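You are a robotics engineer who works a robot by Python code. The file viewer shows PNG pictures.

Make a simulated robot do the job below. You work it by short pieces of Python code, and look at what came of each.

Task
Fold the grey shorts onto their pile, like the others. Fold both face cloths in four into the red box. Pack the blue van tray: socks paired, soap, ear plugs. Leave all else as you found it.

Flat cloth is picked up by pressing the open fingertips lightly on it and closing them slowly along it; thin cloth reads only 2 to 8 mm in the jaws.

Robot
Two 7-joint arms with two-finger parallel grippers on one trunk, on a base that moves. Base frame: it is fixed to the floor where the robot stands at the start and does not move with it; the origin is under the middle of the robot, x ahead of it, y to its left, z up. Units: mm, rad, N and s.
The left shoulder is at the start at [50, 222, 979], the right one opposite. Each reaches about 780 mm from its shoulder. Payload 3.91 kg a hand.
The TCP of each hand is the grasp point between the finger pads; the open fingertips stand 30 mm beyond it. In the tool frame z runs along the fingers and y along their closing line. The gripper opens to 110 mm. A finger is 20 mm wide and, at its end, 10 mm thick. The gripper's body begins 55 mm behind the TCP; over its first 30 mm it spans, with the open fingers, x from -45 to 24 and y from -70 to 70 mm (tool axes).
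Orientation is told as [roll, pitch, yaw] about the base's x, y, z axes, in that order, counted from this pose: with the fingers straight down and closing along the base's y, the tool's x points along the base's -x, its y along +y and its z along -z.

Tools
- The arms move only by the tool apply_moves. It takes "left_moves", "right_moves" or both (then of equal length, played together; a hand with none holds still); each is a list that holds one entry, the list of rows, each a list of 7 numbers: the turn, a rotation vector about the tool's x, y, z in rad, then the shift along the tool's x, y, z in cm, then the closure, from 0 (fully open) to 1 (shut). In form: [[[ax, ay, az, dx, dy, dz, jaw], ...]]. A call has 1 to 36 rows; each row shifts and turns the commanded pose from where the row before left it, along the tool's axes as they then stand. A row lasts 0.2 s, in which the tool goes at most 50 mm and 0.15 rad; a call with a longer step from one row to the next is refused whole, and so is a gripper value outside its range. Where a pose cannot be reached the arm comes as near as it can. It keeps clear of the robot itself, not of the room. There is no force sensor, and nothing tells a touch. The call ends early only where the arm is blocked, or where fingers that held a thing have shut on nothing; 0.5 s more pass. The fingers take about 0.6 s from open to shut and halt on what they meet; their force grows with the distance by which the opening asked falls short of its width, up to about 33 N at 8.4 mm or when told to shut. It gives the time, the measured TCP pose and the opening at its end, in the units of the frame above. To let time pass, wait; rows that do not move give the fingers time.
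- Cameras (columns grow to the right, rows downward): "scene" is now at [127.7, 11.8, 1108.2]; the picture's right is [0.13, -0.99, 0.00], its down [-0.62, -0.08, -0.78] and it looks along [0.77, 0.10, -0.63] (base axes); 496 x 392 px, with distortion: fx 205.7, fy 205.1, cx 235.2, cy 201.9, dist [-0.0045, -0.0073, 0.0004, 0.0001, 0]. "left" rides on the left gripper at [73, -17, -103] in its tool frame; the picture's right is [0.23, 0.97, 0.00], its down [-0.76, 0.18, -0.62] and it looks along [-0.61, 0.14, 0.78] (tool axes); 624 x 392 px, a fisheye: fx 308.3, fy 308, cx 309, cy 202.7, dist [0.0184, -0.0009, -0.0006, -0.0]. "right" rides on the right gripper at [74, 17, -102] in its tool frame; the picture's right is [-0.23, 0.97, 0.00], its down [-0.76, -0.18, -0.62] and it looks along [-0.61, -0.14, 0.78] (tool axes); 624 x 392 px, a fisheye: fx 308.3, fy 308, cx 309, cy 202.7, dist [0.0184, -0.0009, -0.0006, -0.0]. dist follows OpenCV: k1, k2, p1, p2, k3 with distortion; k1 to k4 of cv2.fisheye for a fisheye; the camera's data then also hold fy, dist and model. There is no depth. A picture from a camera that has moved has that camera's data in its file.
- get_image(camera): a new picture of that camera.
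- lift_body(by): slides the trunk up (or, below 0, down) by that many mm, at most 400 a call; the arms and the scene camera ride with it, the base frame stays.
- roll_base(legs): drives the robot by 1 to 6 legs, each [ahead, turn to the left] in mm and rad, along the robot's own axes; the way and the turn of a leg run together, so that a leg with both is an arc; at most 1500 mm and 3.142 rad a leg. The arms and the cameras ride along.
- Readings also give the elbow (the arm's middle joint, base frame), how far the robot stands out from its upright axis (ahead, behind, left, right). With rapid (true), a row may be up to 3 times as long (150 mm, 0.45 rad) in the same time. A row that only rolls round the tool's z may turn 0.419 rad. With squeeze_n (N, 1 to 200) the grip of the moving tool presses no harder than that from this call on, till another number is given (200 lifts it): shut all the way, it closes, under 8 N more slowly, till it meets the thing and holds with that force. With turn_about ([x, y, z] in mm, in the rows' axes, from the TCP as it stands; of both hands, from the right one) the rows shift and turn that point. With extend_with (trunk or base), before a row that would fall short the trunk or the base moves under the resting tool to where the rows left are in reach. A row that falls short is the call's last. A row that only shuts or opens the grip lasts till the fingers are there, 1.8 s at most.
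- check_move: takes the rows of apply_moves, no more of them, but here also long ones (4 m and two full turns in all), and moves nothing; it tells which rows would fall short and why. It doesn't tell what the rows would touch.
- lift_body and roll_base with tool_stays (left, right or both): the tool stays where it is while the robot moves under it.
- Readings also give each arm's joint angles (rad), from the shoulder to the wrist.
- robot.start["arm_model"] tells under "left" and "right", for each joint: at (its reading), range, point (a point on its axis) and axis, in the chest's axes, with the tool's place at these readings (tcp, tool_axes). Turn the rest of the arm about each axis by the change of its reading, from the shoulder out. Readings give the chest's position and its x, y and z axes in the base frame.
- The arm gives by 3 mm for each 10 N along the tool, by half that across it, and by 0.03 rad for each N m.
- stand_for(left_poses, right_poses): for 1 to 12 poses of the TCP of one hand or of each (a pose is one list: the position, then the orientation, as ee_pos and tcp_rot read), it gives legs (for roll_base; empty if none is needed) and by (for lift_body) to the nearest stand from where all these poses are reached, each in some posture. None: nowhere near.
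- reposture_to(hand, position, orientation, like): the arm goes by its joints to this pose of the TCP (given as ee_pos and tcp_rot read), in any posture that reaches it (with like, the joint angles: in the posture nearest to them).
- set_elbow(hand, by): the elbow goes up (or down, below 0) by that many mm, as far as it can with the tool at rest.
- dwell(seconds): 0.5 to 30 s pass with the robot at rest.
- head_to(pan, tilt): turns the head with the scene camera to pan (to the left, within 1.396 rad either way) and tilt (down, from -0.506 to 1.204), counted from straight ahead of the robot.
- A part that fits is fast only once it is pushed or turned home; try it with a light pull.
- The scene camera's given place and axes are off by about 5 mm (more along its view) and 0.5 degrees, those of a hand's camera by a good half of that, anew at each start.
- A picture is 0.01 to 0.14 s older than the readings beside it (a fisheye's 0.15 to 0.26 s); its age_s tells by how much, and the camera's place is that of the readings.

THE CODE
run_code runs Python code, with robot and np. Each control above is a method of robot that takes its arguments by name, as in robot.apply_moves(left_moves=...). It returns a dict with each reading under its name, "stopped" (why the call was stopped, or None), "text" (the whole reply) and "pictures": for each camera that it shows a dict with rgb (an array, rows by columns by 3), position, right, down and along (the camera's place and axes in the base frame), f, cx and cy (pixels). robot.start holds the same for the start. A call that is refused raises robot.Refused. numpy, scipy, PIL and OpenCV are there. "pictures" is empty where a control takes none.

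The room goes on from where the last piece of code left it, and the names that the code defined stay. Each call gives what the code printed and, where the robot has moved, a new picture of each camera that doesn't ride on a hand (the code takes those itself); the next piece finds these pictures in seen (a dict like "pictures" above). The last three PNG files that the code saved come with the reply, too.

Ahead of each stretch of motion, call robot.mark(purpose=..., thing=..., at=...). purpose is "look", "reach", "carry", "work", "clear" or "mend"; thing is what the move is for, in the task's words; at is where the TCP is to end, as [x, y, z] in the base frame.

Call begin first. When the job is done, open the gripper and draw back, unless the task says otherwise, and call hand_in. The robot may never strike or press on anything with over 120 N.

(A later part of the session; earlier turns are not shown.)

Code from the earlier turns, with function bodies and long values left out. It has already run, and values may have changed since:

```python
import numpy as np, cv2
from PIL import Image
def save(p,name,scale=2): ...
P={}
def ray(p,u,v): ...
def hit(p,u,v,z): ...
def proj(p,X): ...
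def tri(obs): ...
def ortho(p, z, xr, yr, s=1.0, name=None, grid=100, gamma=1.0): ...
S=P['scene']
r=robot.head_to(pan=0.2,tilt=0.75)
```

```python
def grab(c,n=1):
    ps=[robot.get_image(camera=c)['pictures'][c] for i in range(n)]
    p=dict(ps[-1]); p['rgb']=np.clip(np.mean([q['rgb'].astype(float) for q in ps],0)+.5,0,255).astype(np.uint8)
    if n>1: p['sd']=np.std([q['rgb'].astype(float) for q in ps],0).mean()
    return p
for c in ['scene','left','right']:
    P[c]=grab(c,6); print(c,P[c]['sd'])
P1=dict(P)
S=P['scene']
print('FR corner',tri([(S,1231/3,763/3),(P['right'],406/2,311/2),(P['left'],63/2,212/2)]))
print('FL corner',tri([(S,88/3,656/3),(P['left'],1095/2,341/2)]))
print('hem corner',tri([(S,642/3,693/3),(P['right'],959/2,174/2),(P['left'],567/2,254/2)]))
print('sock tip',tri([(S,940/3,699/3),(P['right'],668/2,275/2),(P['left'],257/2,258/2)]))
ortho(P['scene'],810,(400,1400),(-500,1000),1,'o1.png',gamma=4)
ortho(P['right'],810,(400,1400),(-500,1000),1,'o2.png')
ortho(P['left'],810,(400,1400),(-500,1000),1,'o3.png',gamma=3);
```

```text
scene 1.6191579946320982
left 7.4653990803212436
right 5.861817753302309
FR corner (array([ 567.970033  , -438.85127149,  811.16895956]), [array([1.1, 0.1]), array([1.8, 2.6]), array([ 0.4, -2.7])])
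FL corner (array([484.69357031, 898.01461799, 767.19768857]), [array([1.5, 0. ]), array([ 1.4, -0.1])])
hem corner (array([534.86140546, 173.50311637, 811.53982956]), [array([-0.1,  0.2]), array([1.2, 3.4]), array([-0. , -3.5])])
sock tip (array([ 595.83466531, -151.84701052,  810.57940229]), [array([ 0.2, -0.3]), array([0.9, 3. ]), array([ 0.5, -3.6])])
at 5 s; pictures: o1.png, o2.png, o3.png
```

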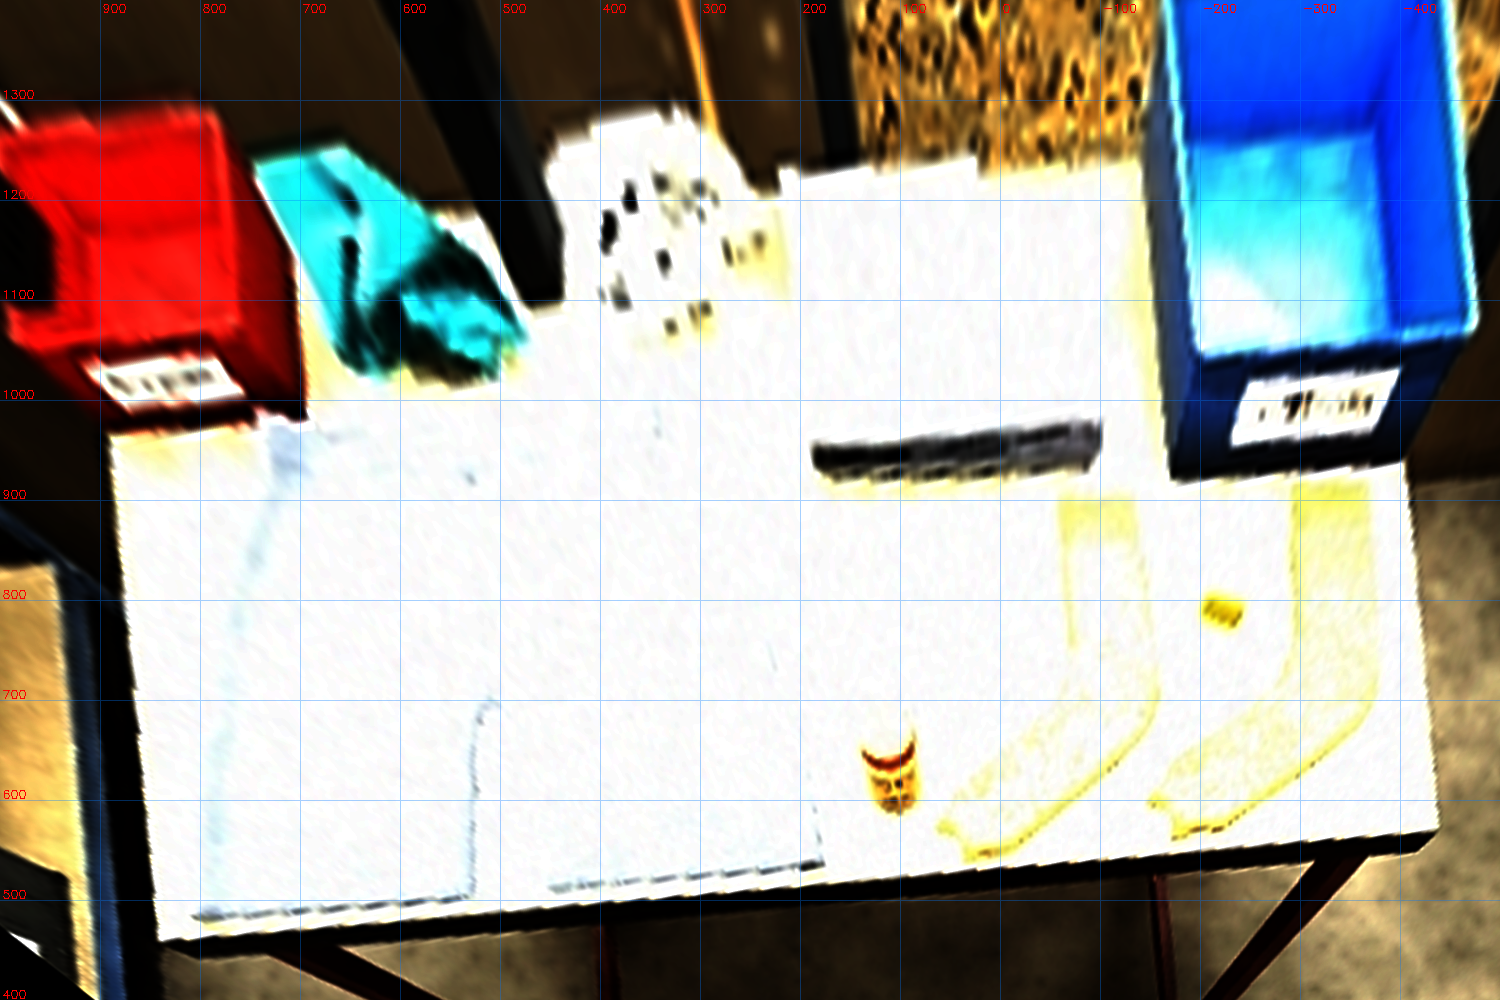

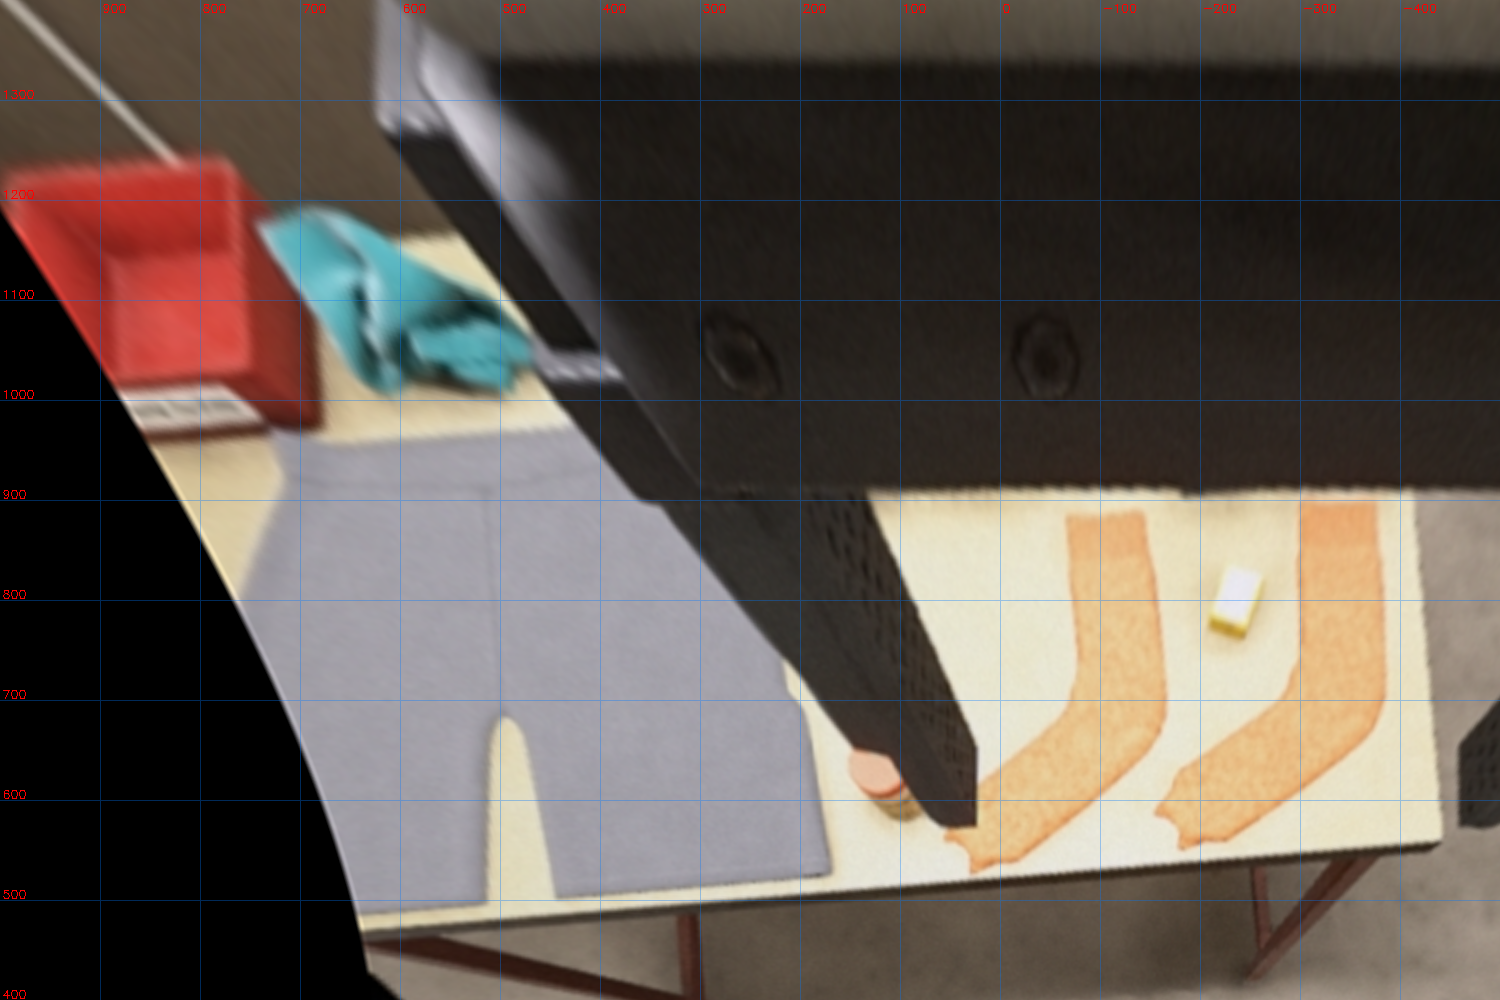

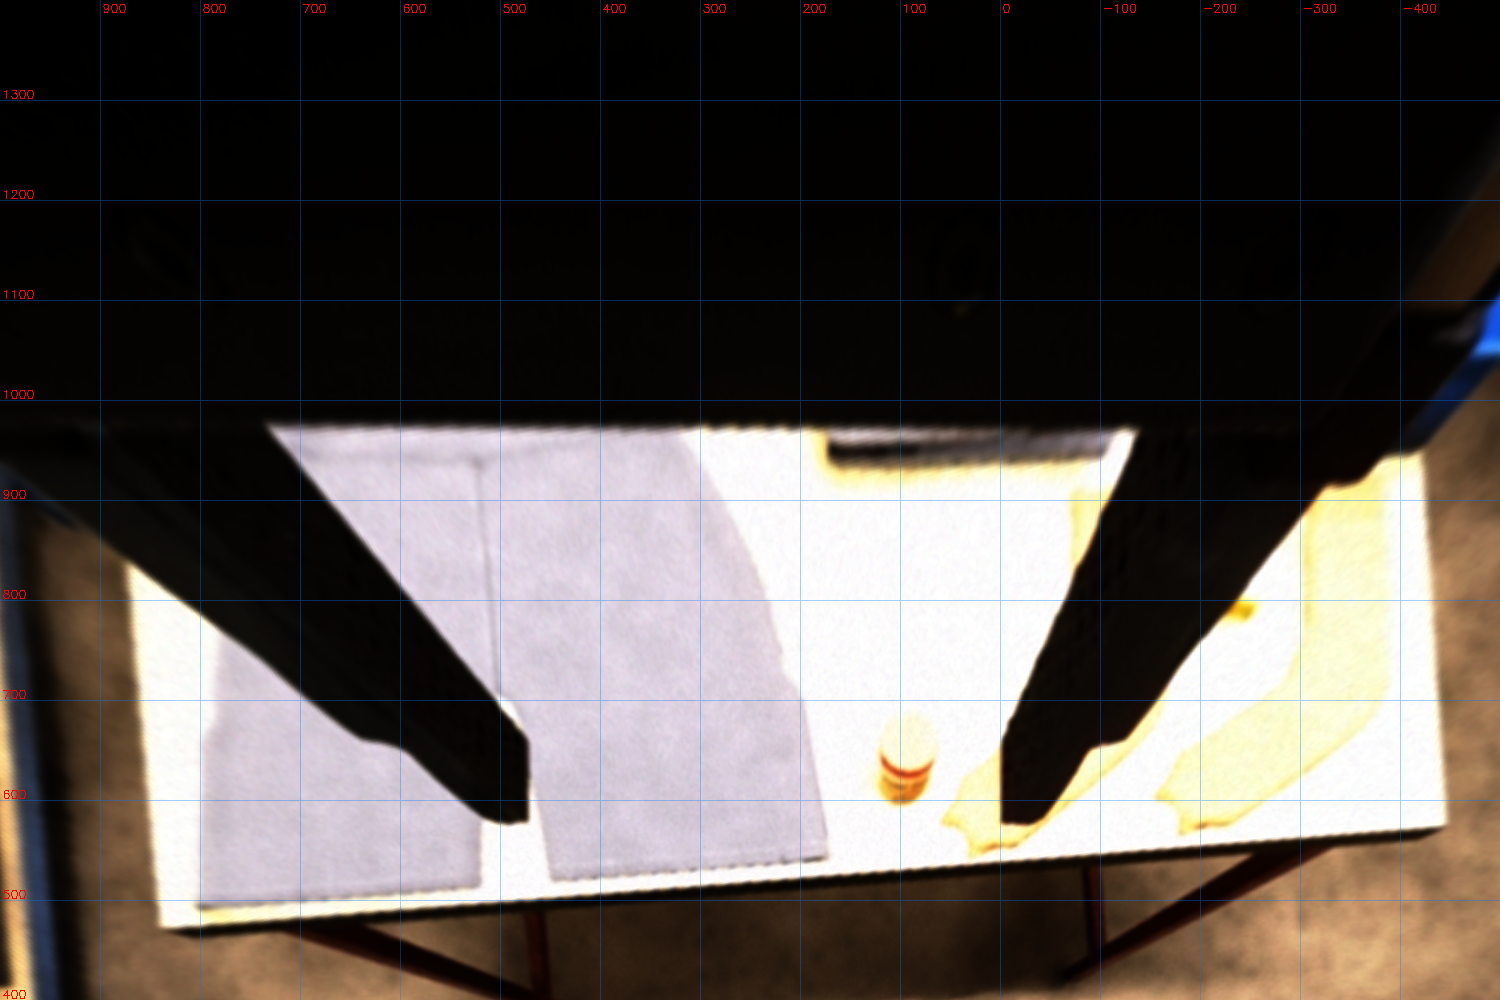

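```python
for nm,L,R in [('teal',[[1080,580,850,0,0,0.084]],None),('teal tilt',[[1080,580,850,0,-0.5,0.084]],None),('pile',None,[[1080,50,880,0,0,0.084]]),('far',[[1180,500,850,0,0,0.084]],None),('far2',[[1250,500,850,0,0,0.084]],None),('box',[[1080,790,850,0,0,0.084]],None),
   ('waist',[[960,700,840,0,0,0.084]],[[990,350,840,0,0,0.084]])]:
    kw={}
    if L: kw['left_poses']=L
    if R: kw['right_poses']=R
    try:
        r=robot.stand_for(**kw); print(nm,r['text'])
    except Exception as e: print(nm,'ERR',e)
```

```text
teal legs: None
by: None
teal tilt legs: [[0.0, 0.895], [480.2, 0.0], [0.0, -1.943]]
by: -200.0
pile legs: None
by: None
far legs: None
by: None
far2 legs: None
by: None
box legs: [[0.0, 1.058], [1376.8, 0.0], [0.0, -2.628]]
by: 0.0
waist legs: None
by: None
at 5 s; pictures: scene
```

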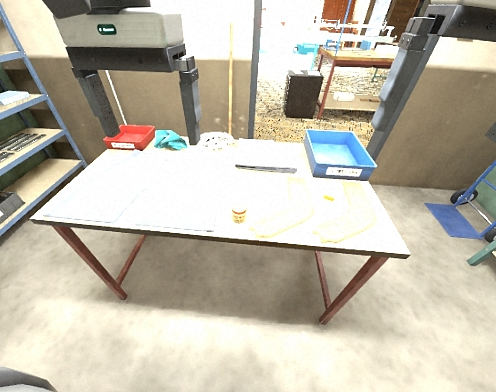

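```python
def legs2pose(legs,x=0.2,y=2.0,h=-0.003):
    for a,t in legs:
        if abs(t)<1e-6: x+=a*np.cos(h); y+=a*np.sin(h)
        else:
            x+=a/t*(np.sin(h+t)-np.sin(h)); y+=a/t*(np.cos(h)-np.cos(h+t)); h+=t
    return round(x),round(y),round(h,2)
import time
for pitch in [0,-0.4,-0.8]:
  for x in [800,880,940,1000,1060,1120]:
    t=time.time()
    r=robot.stand_for(left_poses=[[x-17,600,840,0,pitch,0.084]],right_poses=[[x+17,200,840,0,pitch,0.084]])
    print(pitch,x, None if r['legs'] is None else legs2pose(r['legs']), r['by'], round(time.time()-t,1))
```

```text
0 800 (376, 226, -0.0) -100.0 0.2
0 880 (376, 301, -0.0) -200.0 0.2
0 940 (376, 301, -0.0) -200.0 0.2
0 1000 None None 0.2
0 1060 None None 0.2
0 1120 None None 0.2
-0.4 800 (301, 301, -0.0) 0.0 0.2
-0.4 880 (376, 226, -0.0) -100.0 0.2
-0.4 940 (376, 301, -0.0) -200.0 0.2
-0.4 1000 (376, 301, -0.0) -200.0 0.2
-0.4 1060 None None 0.2
-0.4 1120 None None 0.2
-0.8 800 (301, 226, -0.0) 0.0 0.2
-0.8 880 (376, 151, -0.0) -100.0 0.2
-0.8 940 (376, 226, -0.0) -100.0 0.2
-0.8 1000 (376, 301, -0.0) -200.0 0.2
-0.8 1060 (376, 376, -0.0) -300.0 0.2
-0.8 1120 None None 0.2
at 5 s; pictures: scene
```

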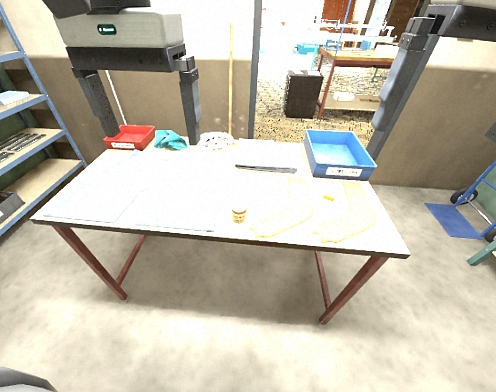

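```python
TH=0.084; TO=np.array([568.,-439.]); ZT=810.
RT=np.array([[np.cos(TH),-np.sin(TH),0],[np.sin(TH),np.cos(TH),0],[0,0,1]])
def T2B(u,v,h=0): return RT@np.array([u,v,0.])+np.array([TO[0],TO[1],ZT+h])
def B2T(X):
    X=np.asarray(X,float); return RT.T@(X-np.array([TO[0],TO[1],ZT]))
def orthoT(p,h,ur,vr,s=1.0,name=None,grid=50,gamma=1.0,gain=1.0):
    us=np.arange(ur[1],ur[0],-1/s); vs=np.arange(vr[1],vr[0],-1/s)
    V,U=np.meshgrid(vs,us); W=np.stack([U,V,np.full_like(U,h)],-1)@RT.T+np.array([TO[0],TO[1],ZT])
    uv=np.nan_to_num(proj(p,W),nan=-100).astype(np.float32)
    im=cv2.remap(p['rgb'],uv[...,0],uv[...,1],cv2.INTER_CUBIC)
    im=np.clip(255*gain*(im/255.)**gamma,0,255).astype(np.uint8)
    im=np.ascontiguousarray(im)
    if grid:
        ov=im.copy()
        gu=np.arange(np.ceil(ur[0]/grid)*grid,ur[1],grid); gv=np.arange(np.ceil(vr[0]/grid)*grid,vr[1],grid)
        for x in gu:
            r=int(round((ur[1]-x)*s)); cv2.line(ov,(0,r),(im.shape[1],r),(0,120,255),1)
        for y in gv:
            c=int(round((vr[1]-y)*s)); cv2.line(ov,(c,0),(c,im.shape[0]),(0,120,255),1)
        im=cv2.addWeighted(ov,0.25,im,0.75,0)
        for x in gu:
            r=int(round((ur[1]-x)*s)); cv2.putText(im,str(int(x)),(2,r-2),0,0.4,(255,0,0),1)
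        for y in gv:
            c=int(round((vr[1]-y)*s)); cv2.putText(im,str(int(y)),(c+2,12),0,0.4,(255,0,0),1)
    if name: Image.fromarray(im).save(name)
    return im
tg=T2B(-210,850); print(tg)
ch=np.arctan2(tg[1]-2,tg[0]); d=np.hypot(tg[0],tg[1]-2); hf=TH+0.6
t2=2*(hf-ch); t1=hf-t2+0.003; L=d*(t2/2)/np.sin(t2/2)
print(t1,L,t2,legs2pose([[0,t1],[L,t2]]))
robot.mark(purpose="reach",thing="the grey shorts",at=[672,505,1284])
r=robot.roll_base(legs=[[0,float(t1)],[float(L),float(t2)]]); print(r['text']); last=r
for c in ['scene','left','right']:
    P[c]=grab(c,6); save(P[c],c+'.png',3 if c=='scene' else 2)
P2=dict(P)
```

```text
[287.42438125 390.3837002  810.        ]
1.1863839735645632 488.2288764429293 -0.4993839735645633 (288, 390, np.float64(0.68))
time: 10.8
left_ee_pos: [433.1, 764.3, 1251.1]
left_tcp_rot: [0.005, -0.005, 0.712]
left_gripper_width: 110.1
left_joint angles: [2.414, 0.78, -1.874, 1.878, 2.21, -1.7, 1.049]
left_elbow: [159.0, 842.0, 1392.0]
right_ee_pos: [660.3, 517.2, 1284.4]
right_tcp_rot: [0.002, 0.002, 0.71]
right_gripper_width: 110.1
right_joint angles: [2.498, 0.641, -1.936, 1.726, -0.829, 1.7, -2.145]
right_elbow: [684.0, 234.0, 1424.0]
trunk travel left (down, up): [-470.0, 12.0]
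robot x, y, heading: [273.7, 389.0, 0.709]
stands out: [420.0, 290.0, 490.0, 460.0]
chest position: [277.1, 391.8, 1228.5]
chest axes: [[0.7586, 0.6516, -0.0004], [-0.6516, 0.7586, 0.0001], [0.0003, 0.0002, 1.0]]
head pan, tilt: [0.202, 0.752]
at 11 s; pictures: scene, scene.png, left.png, right.png
```

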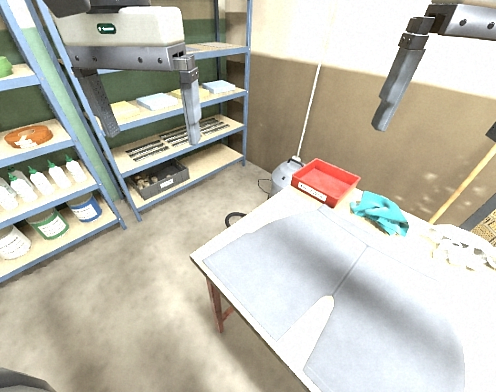

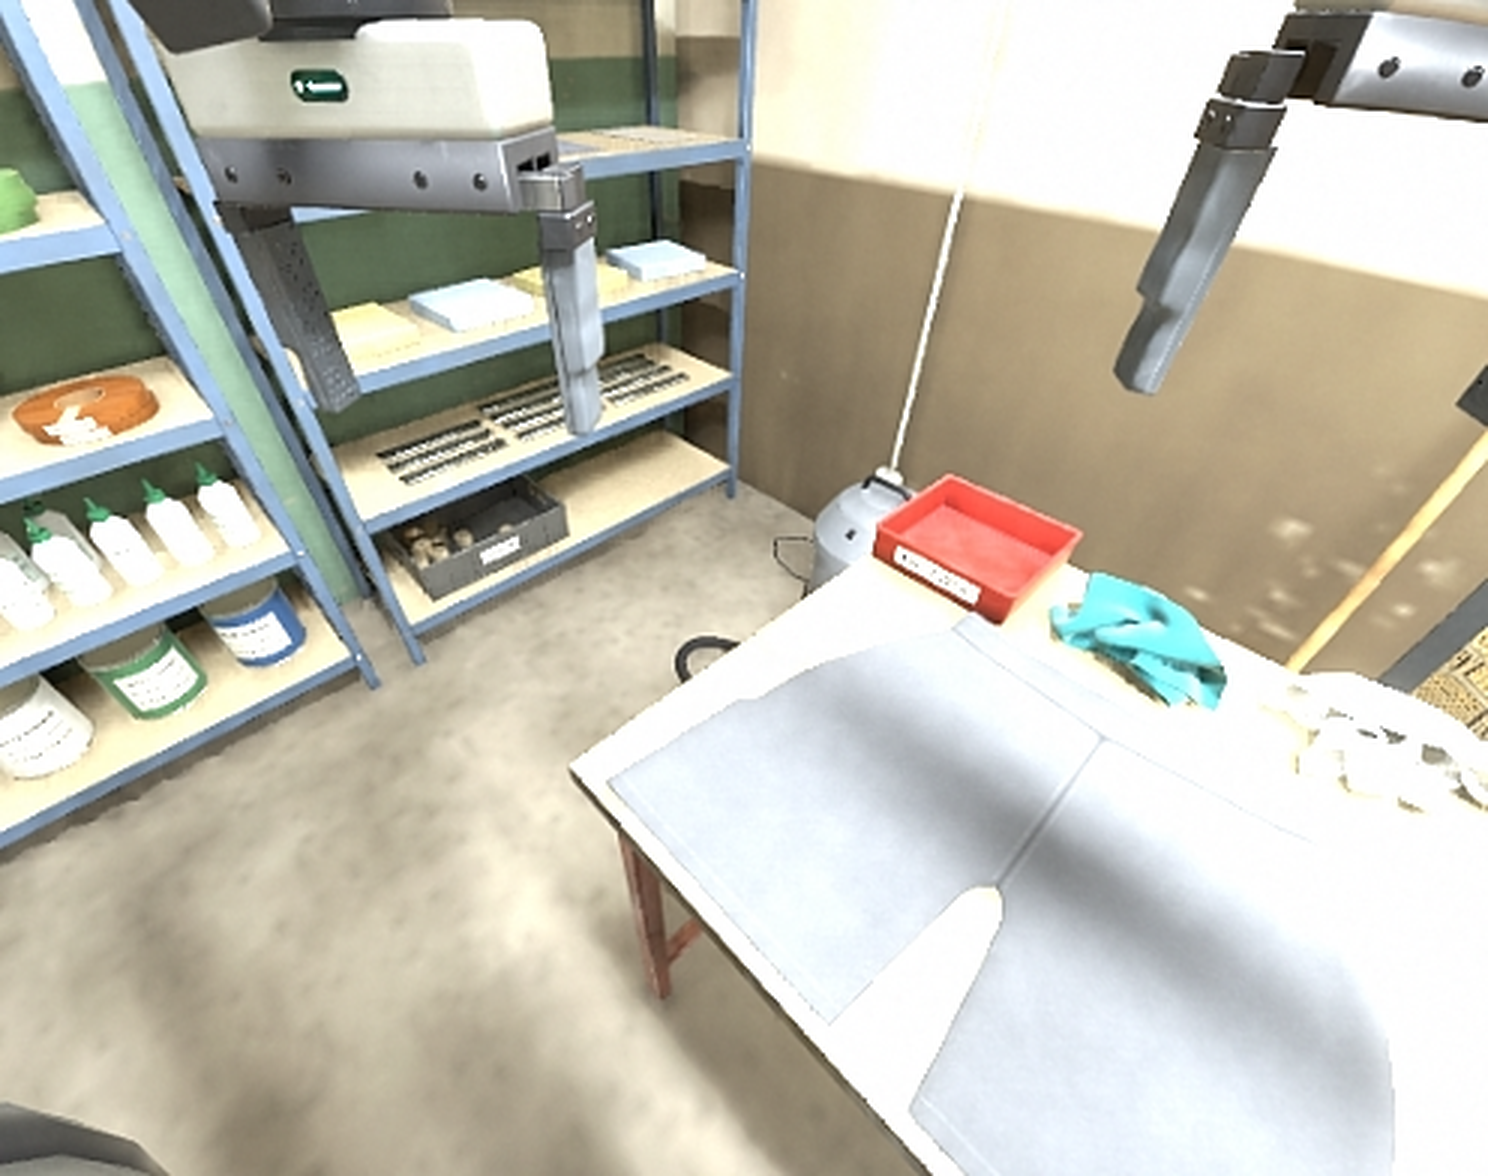

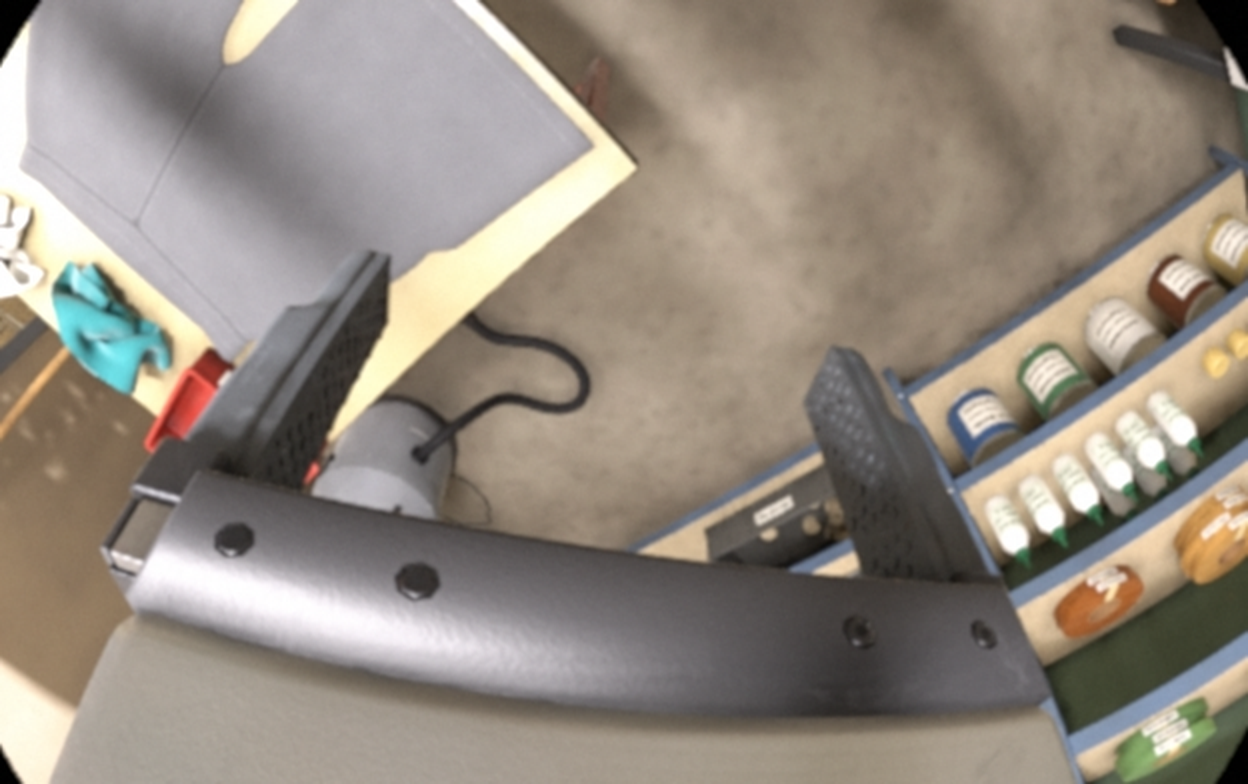

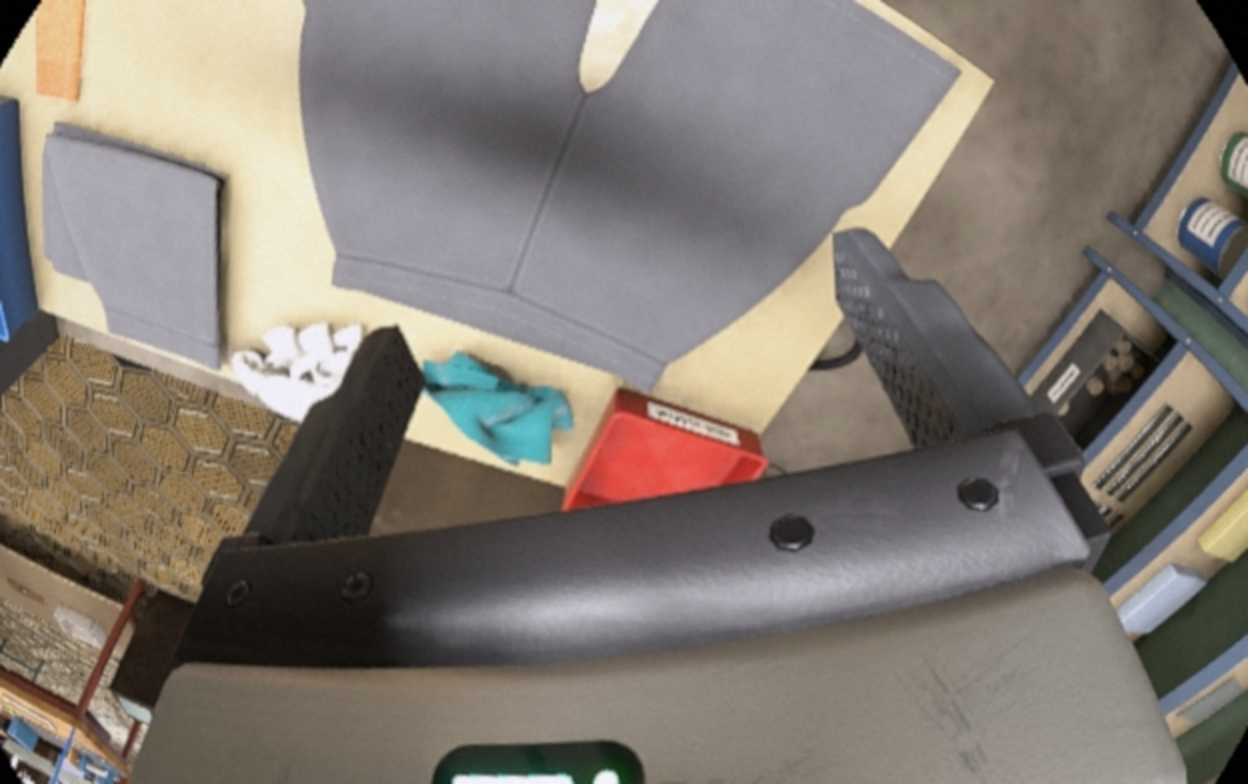

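```python
R16=grab('right',16)
orthoT(R16,0,(-50,750),(250,1350),1.3,'o1.png')
orthoT(R16,22,(330,720),(270,680),3,'o2.png',gamma=1.5,gain=1.5)
orthoT(P['scene'],0,(-50,750),(250,1350),1.3,'o3.png',gamma=3);
```

```text
at 11 s; pictures: o1.png, o2.png, o3.png
```

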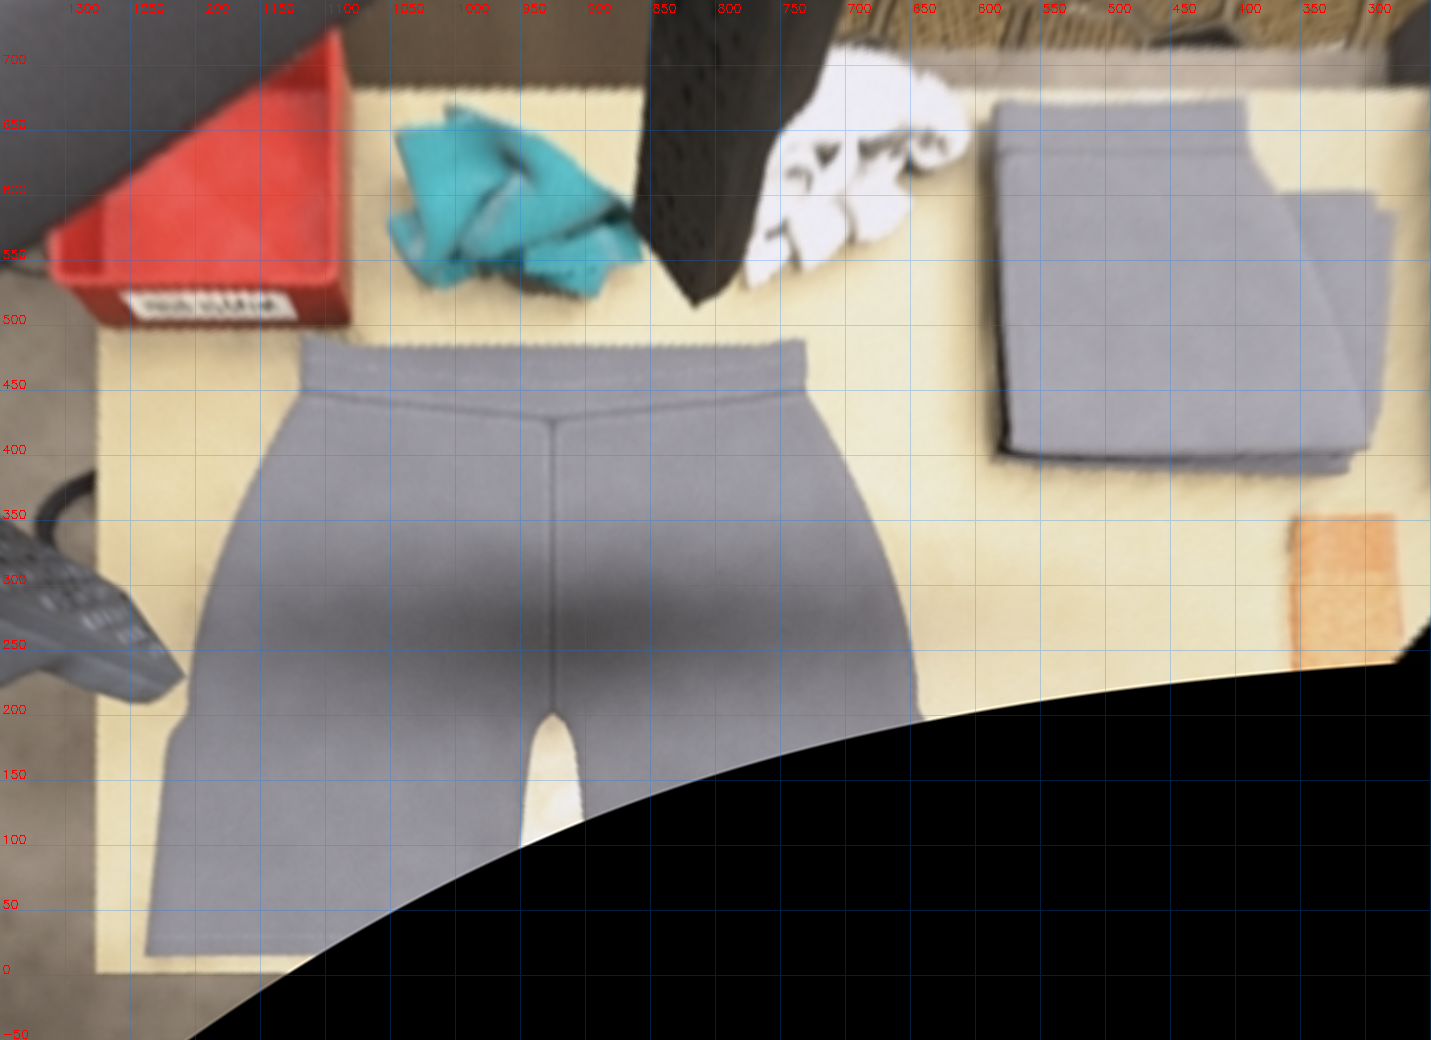

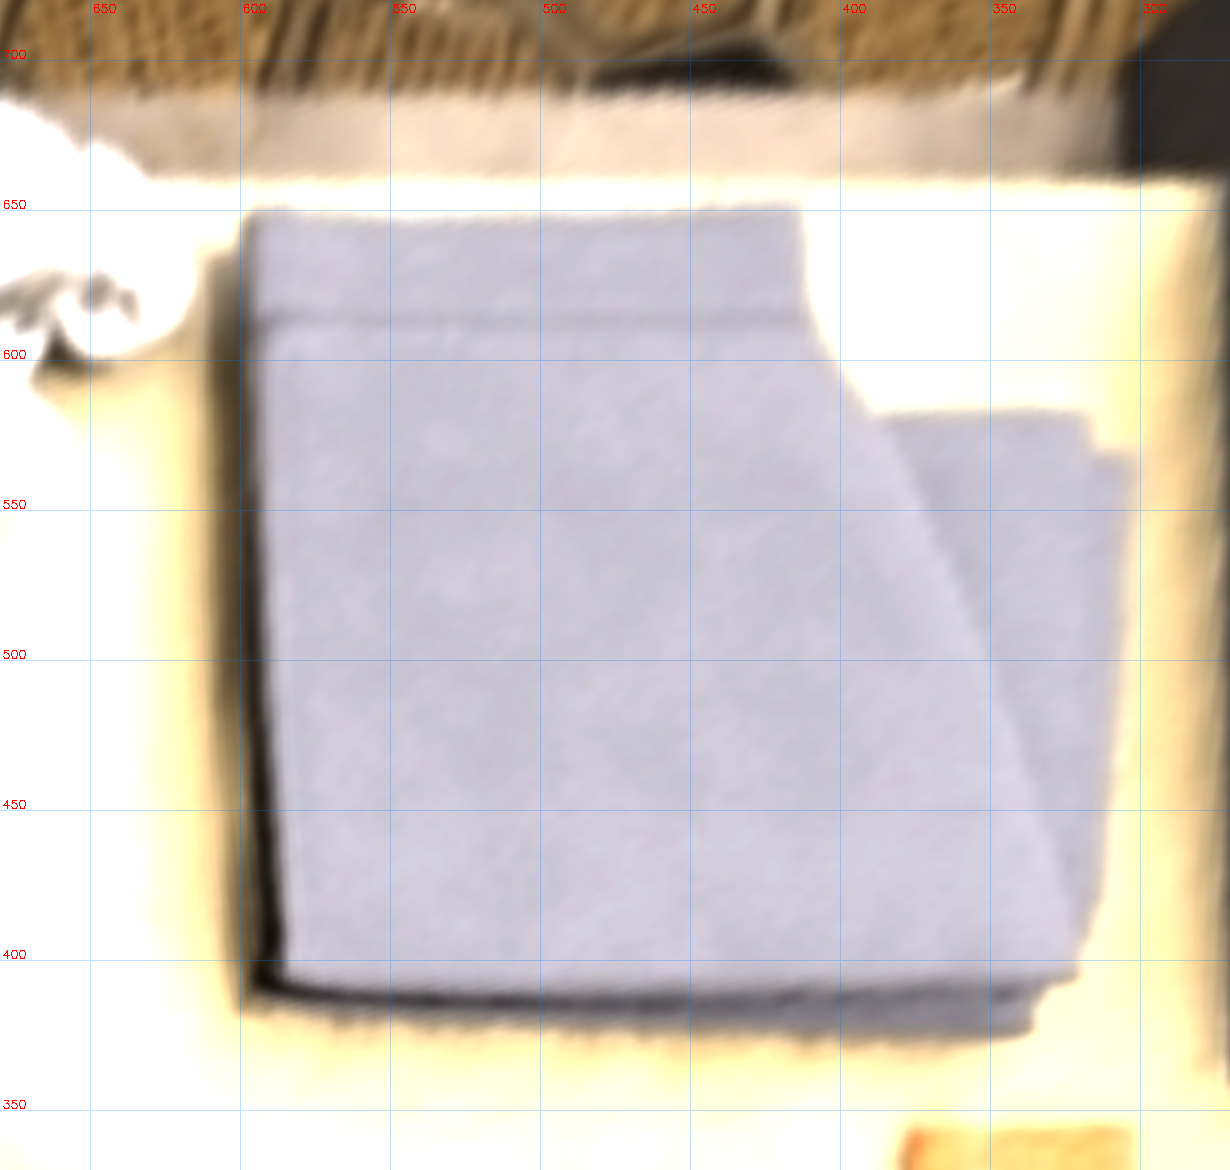

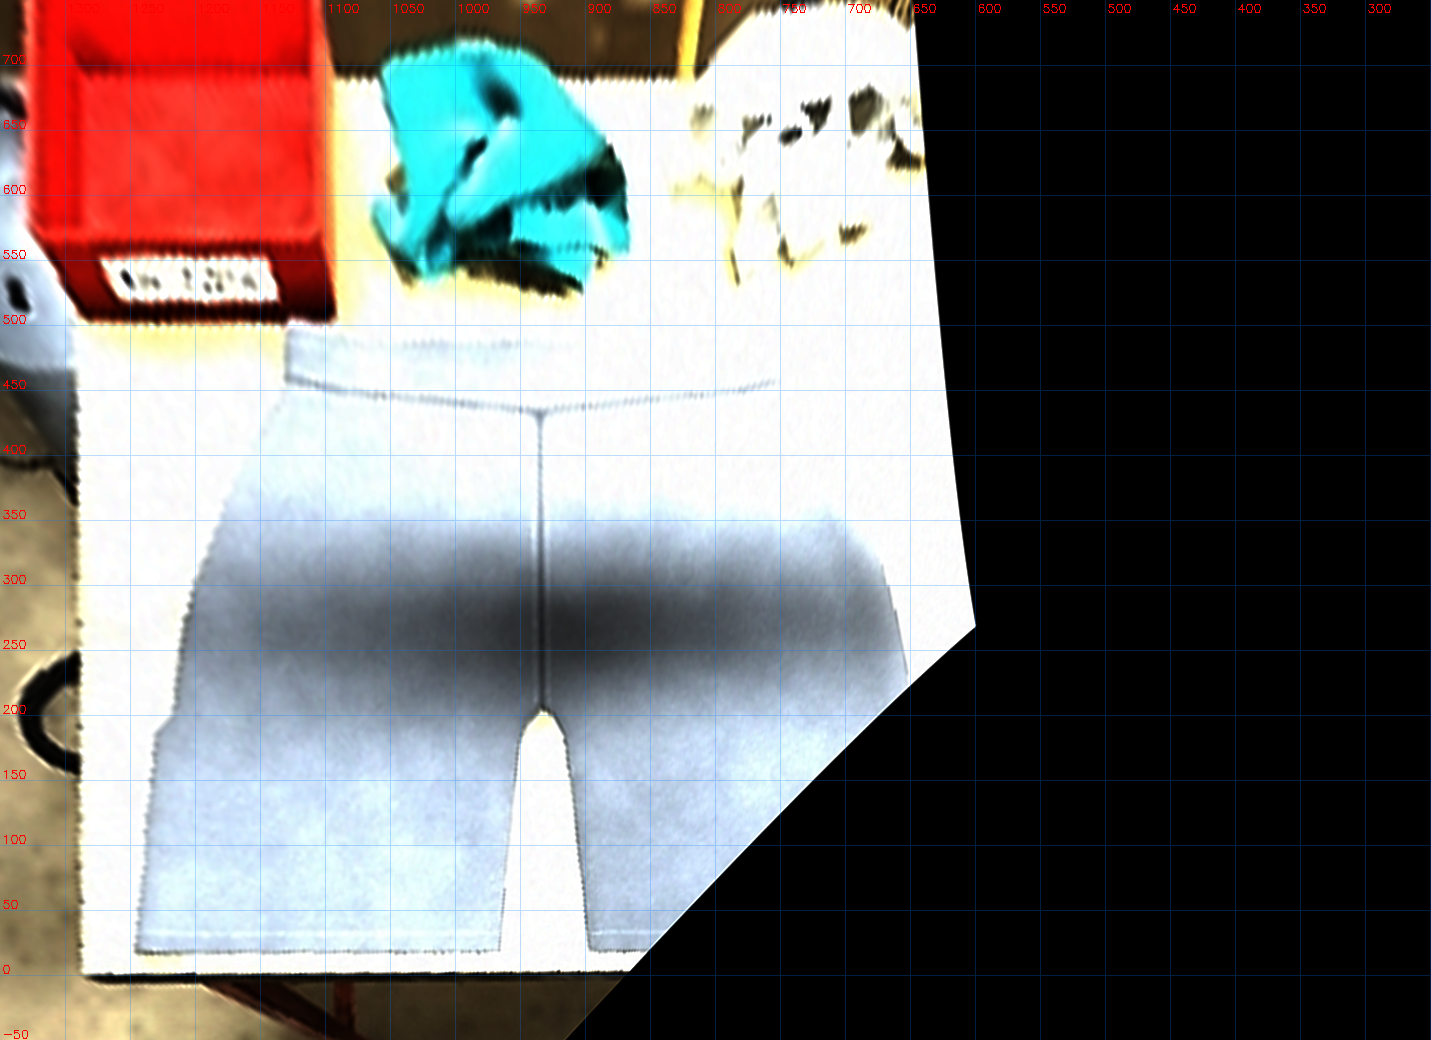

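```python
orthoT(P2['left'],0,(-50,750),(250,1350),1.3,'o1.png');
```

```text
at 11 s; pictures: o1.png
```

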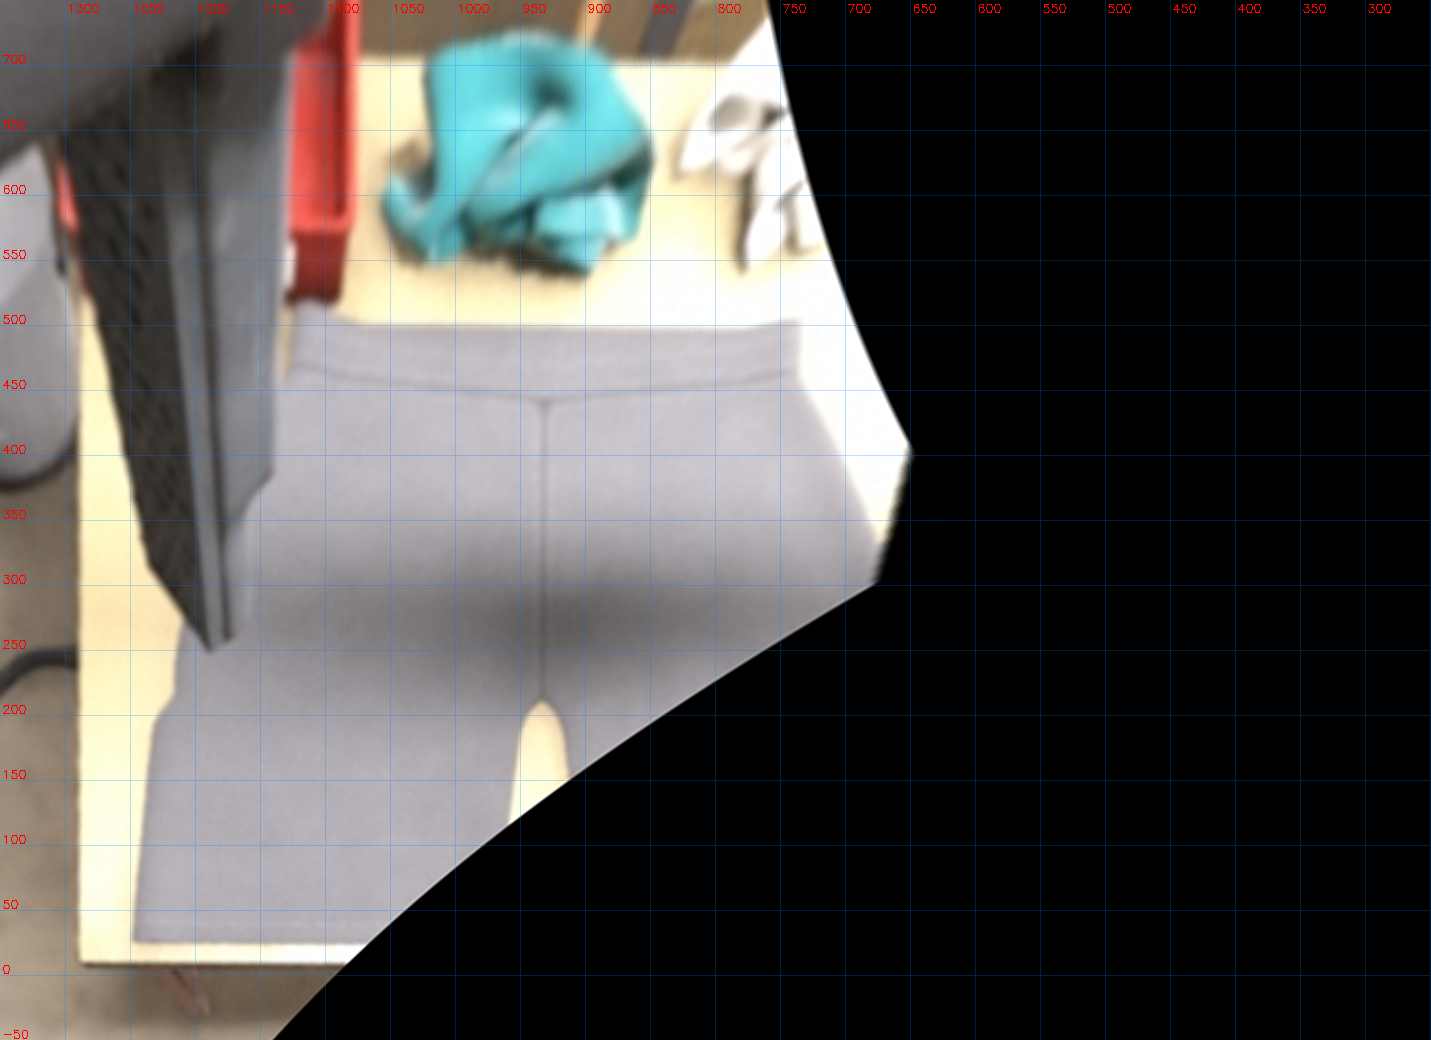

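```python
from scipy.optimize import least_squares
from scipy.spatial.transform import Rotation as Rot
OBS=[]  # (cam, pic, name, u, v)
def addT(cam,p,d,ur=750,vr=1350,s=1.3,h=0):
    for k,(px,py) in d.items():
        uv=proj(p,T2B(ur-py/s,vr-px/s,h)); OBS.append((cam,p,k,uv[0],uv[1]))
def addB(cam,p,d):
    for k,(px,py) in d.items():
        uv=proj(p,[1400-py,1000-px,810]); OBS.append((cam,p,k,uv[0],uv[1]))
addT('right',P2['right'],dict(FL=(96,973),hlo=(145,955),cr=(552,712),ju=(552,420),wl=(302,392),wrt=(806,339),wr=(806,392),ca1=(1291,516),ca2=(1396,514)))
addT('scene',P2['scene'],dict(FL=(81,975),hlo=(135,952),cr=(541,709),ju=(540,412),wl=(286,379),hli=(499,950),hri=(590,950)))
addT('left',P2['left'],dict(FL=(80,961),hlo=(133,940),cr=(542,701),ju=(545,401),wrt=(799,319),wr=(799,372)))
addB('scene',P1['scene'],dict(FL=(158,940),FR=(1440,828),hlo=(192,917),hli=(472,895),hro=(823,863),sb=(1147,800)))
addB('right',P1['right'],dict(FR=(1443,841),hli=(486,901),hri=(557,897),hro=(832,874),cr=(504,716),ju=(488,490),sb=(1153,812),ca1=(1066,516),ca2=(1145,511)))
addB('left',P1['left'],dict(FL=(162,926),FR=(1447,823),hlo=(196,907),hli=(482,885),hri=(551,880),hro=(829,858),ju=(478,460),sb=(1155,796)))
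S0=robot.start['pictures']['scene']
OBS.append(('scene',S0,'FR',1342/3-.33,604/3-.33)); OBS.append(('scene',S0,'hro',581/3-.33,568/3-.33))
CAL={c:np.zeros(6) for c in ['scene','left','right']}
def corr(p,e):
    q=dict(p); M=np.stack([p['right'],p['down'],p['along']],1)
    q['position']=p['position']+M@e[:3]; M2=M@Rot.from_rotvec(e[3:]).as_matrix()
    q['right'],q['down'],q['along']=M2.T; return q
def bundle(zprior=None,show=True):
    names=sorted({o[2] for o in OBS}); cams=['scene','left','right']
    X0=[]
    for n in names:
        o=[o for o in OBS if o[2]==n][0]; X0.append(hit(o[1],o[3],o[4],810)[:2])
    x0=np.concatenate([np.zeros(18),[810],np.ravel(X0)])
    def res(x):
        out=[]
        for cam,p,n,u,v in OBS:
            i=names.index(n); X=[x[19+2*i],x[20+2*i],x[18]+(0 if n[0] in 'FB' else 3)]
            out+=list((proj(corr(p,x[6*cams.index(cam):6*cams.index(cam)+6]),X)-[u,v])/0.5)
        for j,c in enumerate(cams):
            sp,sr=(4,0.007) if c=='scene' else (2.5,0.005)
            out+=list(x[6*j:6*j+3]/sp)+list(x[6*j+3:6*j+6]/sr)
        if zprior: out.append((x[18]-zprior[0])/zprior[1])
        return np.array(out)
    s=least_squares(res,x0,x_scale=np.r_[np.tile([1,1,1,.002,.002,.002],3),np.ones(len(x0)-18)],loss='soft_l1',f_scale=2)
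    C=np.linalg.inv(s.jac.T@s.jac); x=s.x
    if show:
        print('z',x[18],np.sqrt(C[18,18]),'rms px',np.sqrt(np.mean(s.fun[:2*len(OBS)]**2))*.5)
        for j,c in enumerate(cams): print(c,np.round(x[6*j:6*j+3],1),np.round(x[6*j+3:6*j+6],4))
        for i,n in enumerate(names): print(n,np.round(B2T([x[19+2*i],x[20+2*i],x[18]]),1))
    for j,c in enumerate(cams): CAL[c]=x[6*j:6*j+6]
    return x
x=bundle()
```

```text
z 798.6567935263437 2.0772498417669696 rms px 0.2808910754512897
scene [ 1.9  2.2 -0.1] [-0.0023  0.0091  0.0016]
left [ 0.9 -2.   1.2] [ 0.0093 -0.0008 -0.002 ]
right [ 0.5  5.1 -0.9] [-0.0081 -0.0051 -0.0018]
FL [   8.1 1285.8  -11.3]
FR [  6.3 -19.3 -11.3]
ca1 [368.1 340.6 -11.3]
ca2 [368.6 258.6 -11.3]
cr [211.4 926.2 -11.3]
hli [ 22.7 960.2 -11.3]
hlo [  23.7 1244.5  -11.3]
hri [ 22.  889.3 -11.3]
hro [ 21.8 608.8 -11.3]
ju [443.4 925.3 -11.3]
sb [ 57.5 276.8 -11.3]
wl [ 467.  1123.   -11.3]
wr [466.8 725.5 -11.3]
wrt [508.6 725.4 -11.3]
at 11 s; pictures: none, as the robot has not moved
```

```python
TO=T2B(6.3,-19.3)[:2].copy(); TH=0.0826; ZT=799.
RT=Rot.from_euler('z',TH).as_matrix()
_grab=grab
def grab(c,n=6):
    p=_grab(c,n); q=corr(p,CAL[c]); q['raw']=p; return q
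R0=np.diag([-1.,1,-1])
def rpy2R(r): return Rot.from_euler('xyz',r).as_matrix()@R0
def R2rpy(R): return Rot.from_matrix(R@R0).as_euler('xyz')
def rz(a): return Rot.from_euler('z',a).as_matrix()
def ry(a): return Rot.from_euler('y',a).as_matrix()
def rx(a): return Rot.from_euler('x',a).as_matrix()
def ORI(yaw,pitch=0,roll=0):
    # in table frame: pitch>0 fingers point ahead (along yaw); roll>0 fingers point to the left of yaw
    return RT@rz(yaw)@rx(roll)@ry(-pitch)@R0
AM=robot.start['arm_model']
def fk(h,q):
    m=AM[h]; R=np.eye(3); t=np.zeros(3); pts=[];axs=[]
    for i in range(7):
        a=np.array(m['axis'][i]); a=a/np.linalg.norm(a); p=np.array(m['point'][i])
        pts.append(R@p+t); axs.append(R@a)
        th=q[i]-m['at'][i]; K=np.array([[0,-a[2],a[1]],[a[2],0,-a[0]],[-a[1],a[0],0]])
        Ri=np.eye(3)+np.sin(th)*K+(1-np.cos(th))*K@K
        t=R@(p-Ri@p)+t; R=R@Ri
    return R@np.array(m['tcp'])+t, R@np.array(m['tool_axes']).T, np.array(pts), np.array(axs)
def ik(h,p,R,q0,it=60):
    q=np.array(q0,float); lo,hi=np.array(AM[h]['range']).T
    for k in range(it):
        t,Rc,pts,axs=fk(h,q)
        e=np.r_[(p-t)/300,Rot.from_matrix(R@Rc.T).as_rotvec()]
        if np.linalg.norm(e)<1e-3: break
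        J=np.vstack([np.cross(axs,t-pts).T/300,axs.T])
        w=np.ones(7)
        for _ in range(3):
            Jw=J*w; dq=w*(Jw.T@np.linalg.solve(Jw@Jw.T+1e-3*np.eye(6),e))
            bad=((q+dq<lo+.03)&(dq<0))|((q+dq>hi-.03)&(dq>0))
            if not (bad&(w>0.05)).any(): break
            w[bad]=0.02
        dq*=min(1,0.3/np.abs(dq).max()); q=np.clip(q+dq,lo+.02,hi-.02)
    return q,np.linalg.norm(e[:3])*300,np.linalg.norm(e[3:])
ST={}
def upd(r):
    global last
    last=r
    for h in ['left','right']:
        ST[h]=dict(p=np.array(r[h+'_ee_pos'],float),R=rpy2R(r[h+'_tcp_rot']),w=r[h+'_gripper_width'],q=np.array(r[h+'_joint angles']))
    ST['cp']=np.array(r['chest position'],float); ST['cR']=np.array(r['chest axes']).T; ST['base']=np.array(r['robot x, y, heading'])
upd(last)
for h in ['left','right']:
    t,R,pts,_=fk(h,ST[h]['q']); print(ST['cR']@t+ST['cp'],ST[h]['p'],np.round(B2T(ST['cR']@pts[1]+ST['cp'])))
print(B2T(ST['cp']),ST['base'][2]-TH)
for h in ['left','right']:
    t,R,pts,axs=fk(h,np.zeros(7)); print(np.round(t),np.round(R,2),np.round(pts),np.round(axs,2))
```

```text
[ 433.15145605  763.92508091 1251.17243815] [ 433.1  764.3 1251.1] [-318. 1081.  430.]
[ 660.40666093  516.99952214 1284.84292686] [ 660.3  517.2 1284.4] [-57. 721. 429.]
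[-227.68913513  871.25962368  429.5       ] 0.6264
[  50.  222. -776.] [[-1.  0.  0.]
 [ 0.  1. -0.]
 [-0. -0. -1.]] [[  50.  158.    0.]
 [  50.  222.    0.]
 [  50.  222.  -89.]
 [  70.  222. -298.]
 [  50.  222. -390.]
 [  50.  222. -586.]
 [  50.  222. -641.]] [[ 0. -1.  0.]
 [ 1.  0. -0.]
 [ 0.  0.  1.]
 [-0. -1.  0.]
 [-0.  0.  1.]
 [-0. -1.  0.]
 [-0.  0.  1.]]
[  50. -222. -776.] [[-1.  0.  0.]
 [ 0.  1.  0.]
 [-0.  0. -1.]] [[  50. -158.    0.]
 [  50. -222.    0.]
 [  50. -222.  -89.]
 [  70. -222. -298.]
 [  50. -222. -390.]
 [  50. -222. -586.]
 [  50. -222. -641.]] [[ 0. -1.  0.]
 [-1.  0. -0.]
 [ 0. -0. -1.]
 [-0. -1. -0.]
 [ 0.  0. -1.]
 [-0. -1. -0.]
 [ 0.  0. -1.]]
at 11 s; pictures: none, as the robot has not moved
```

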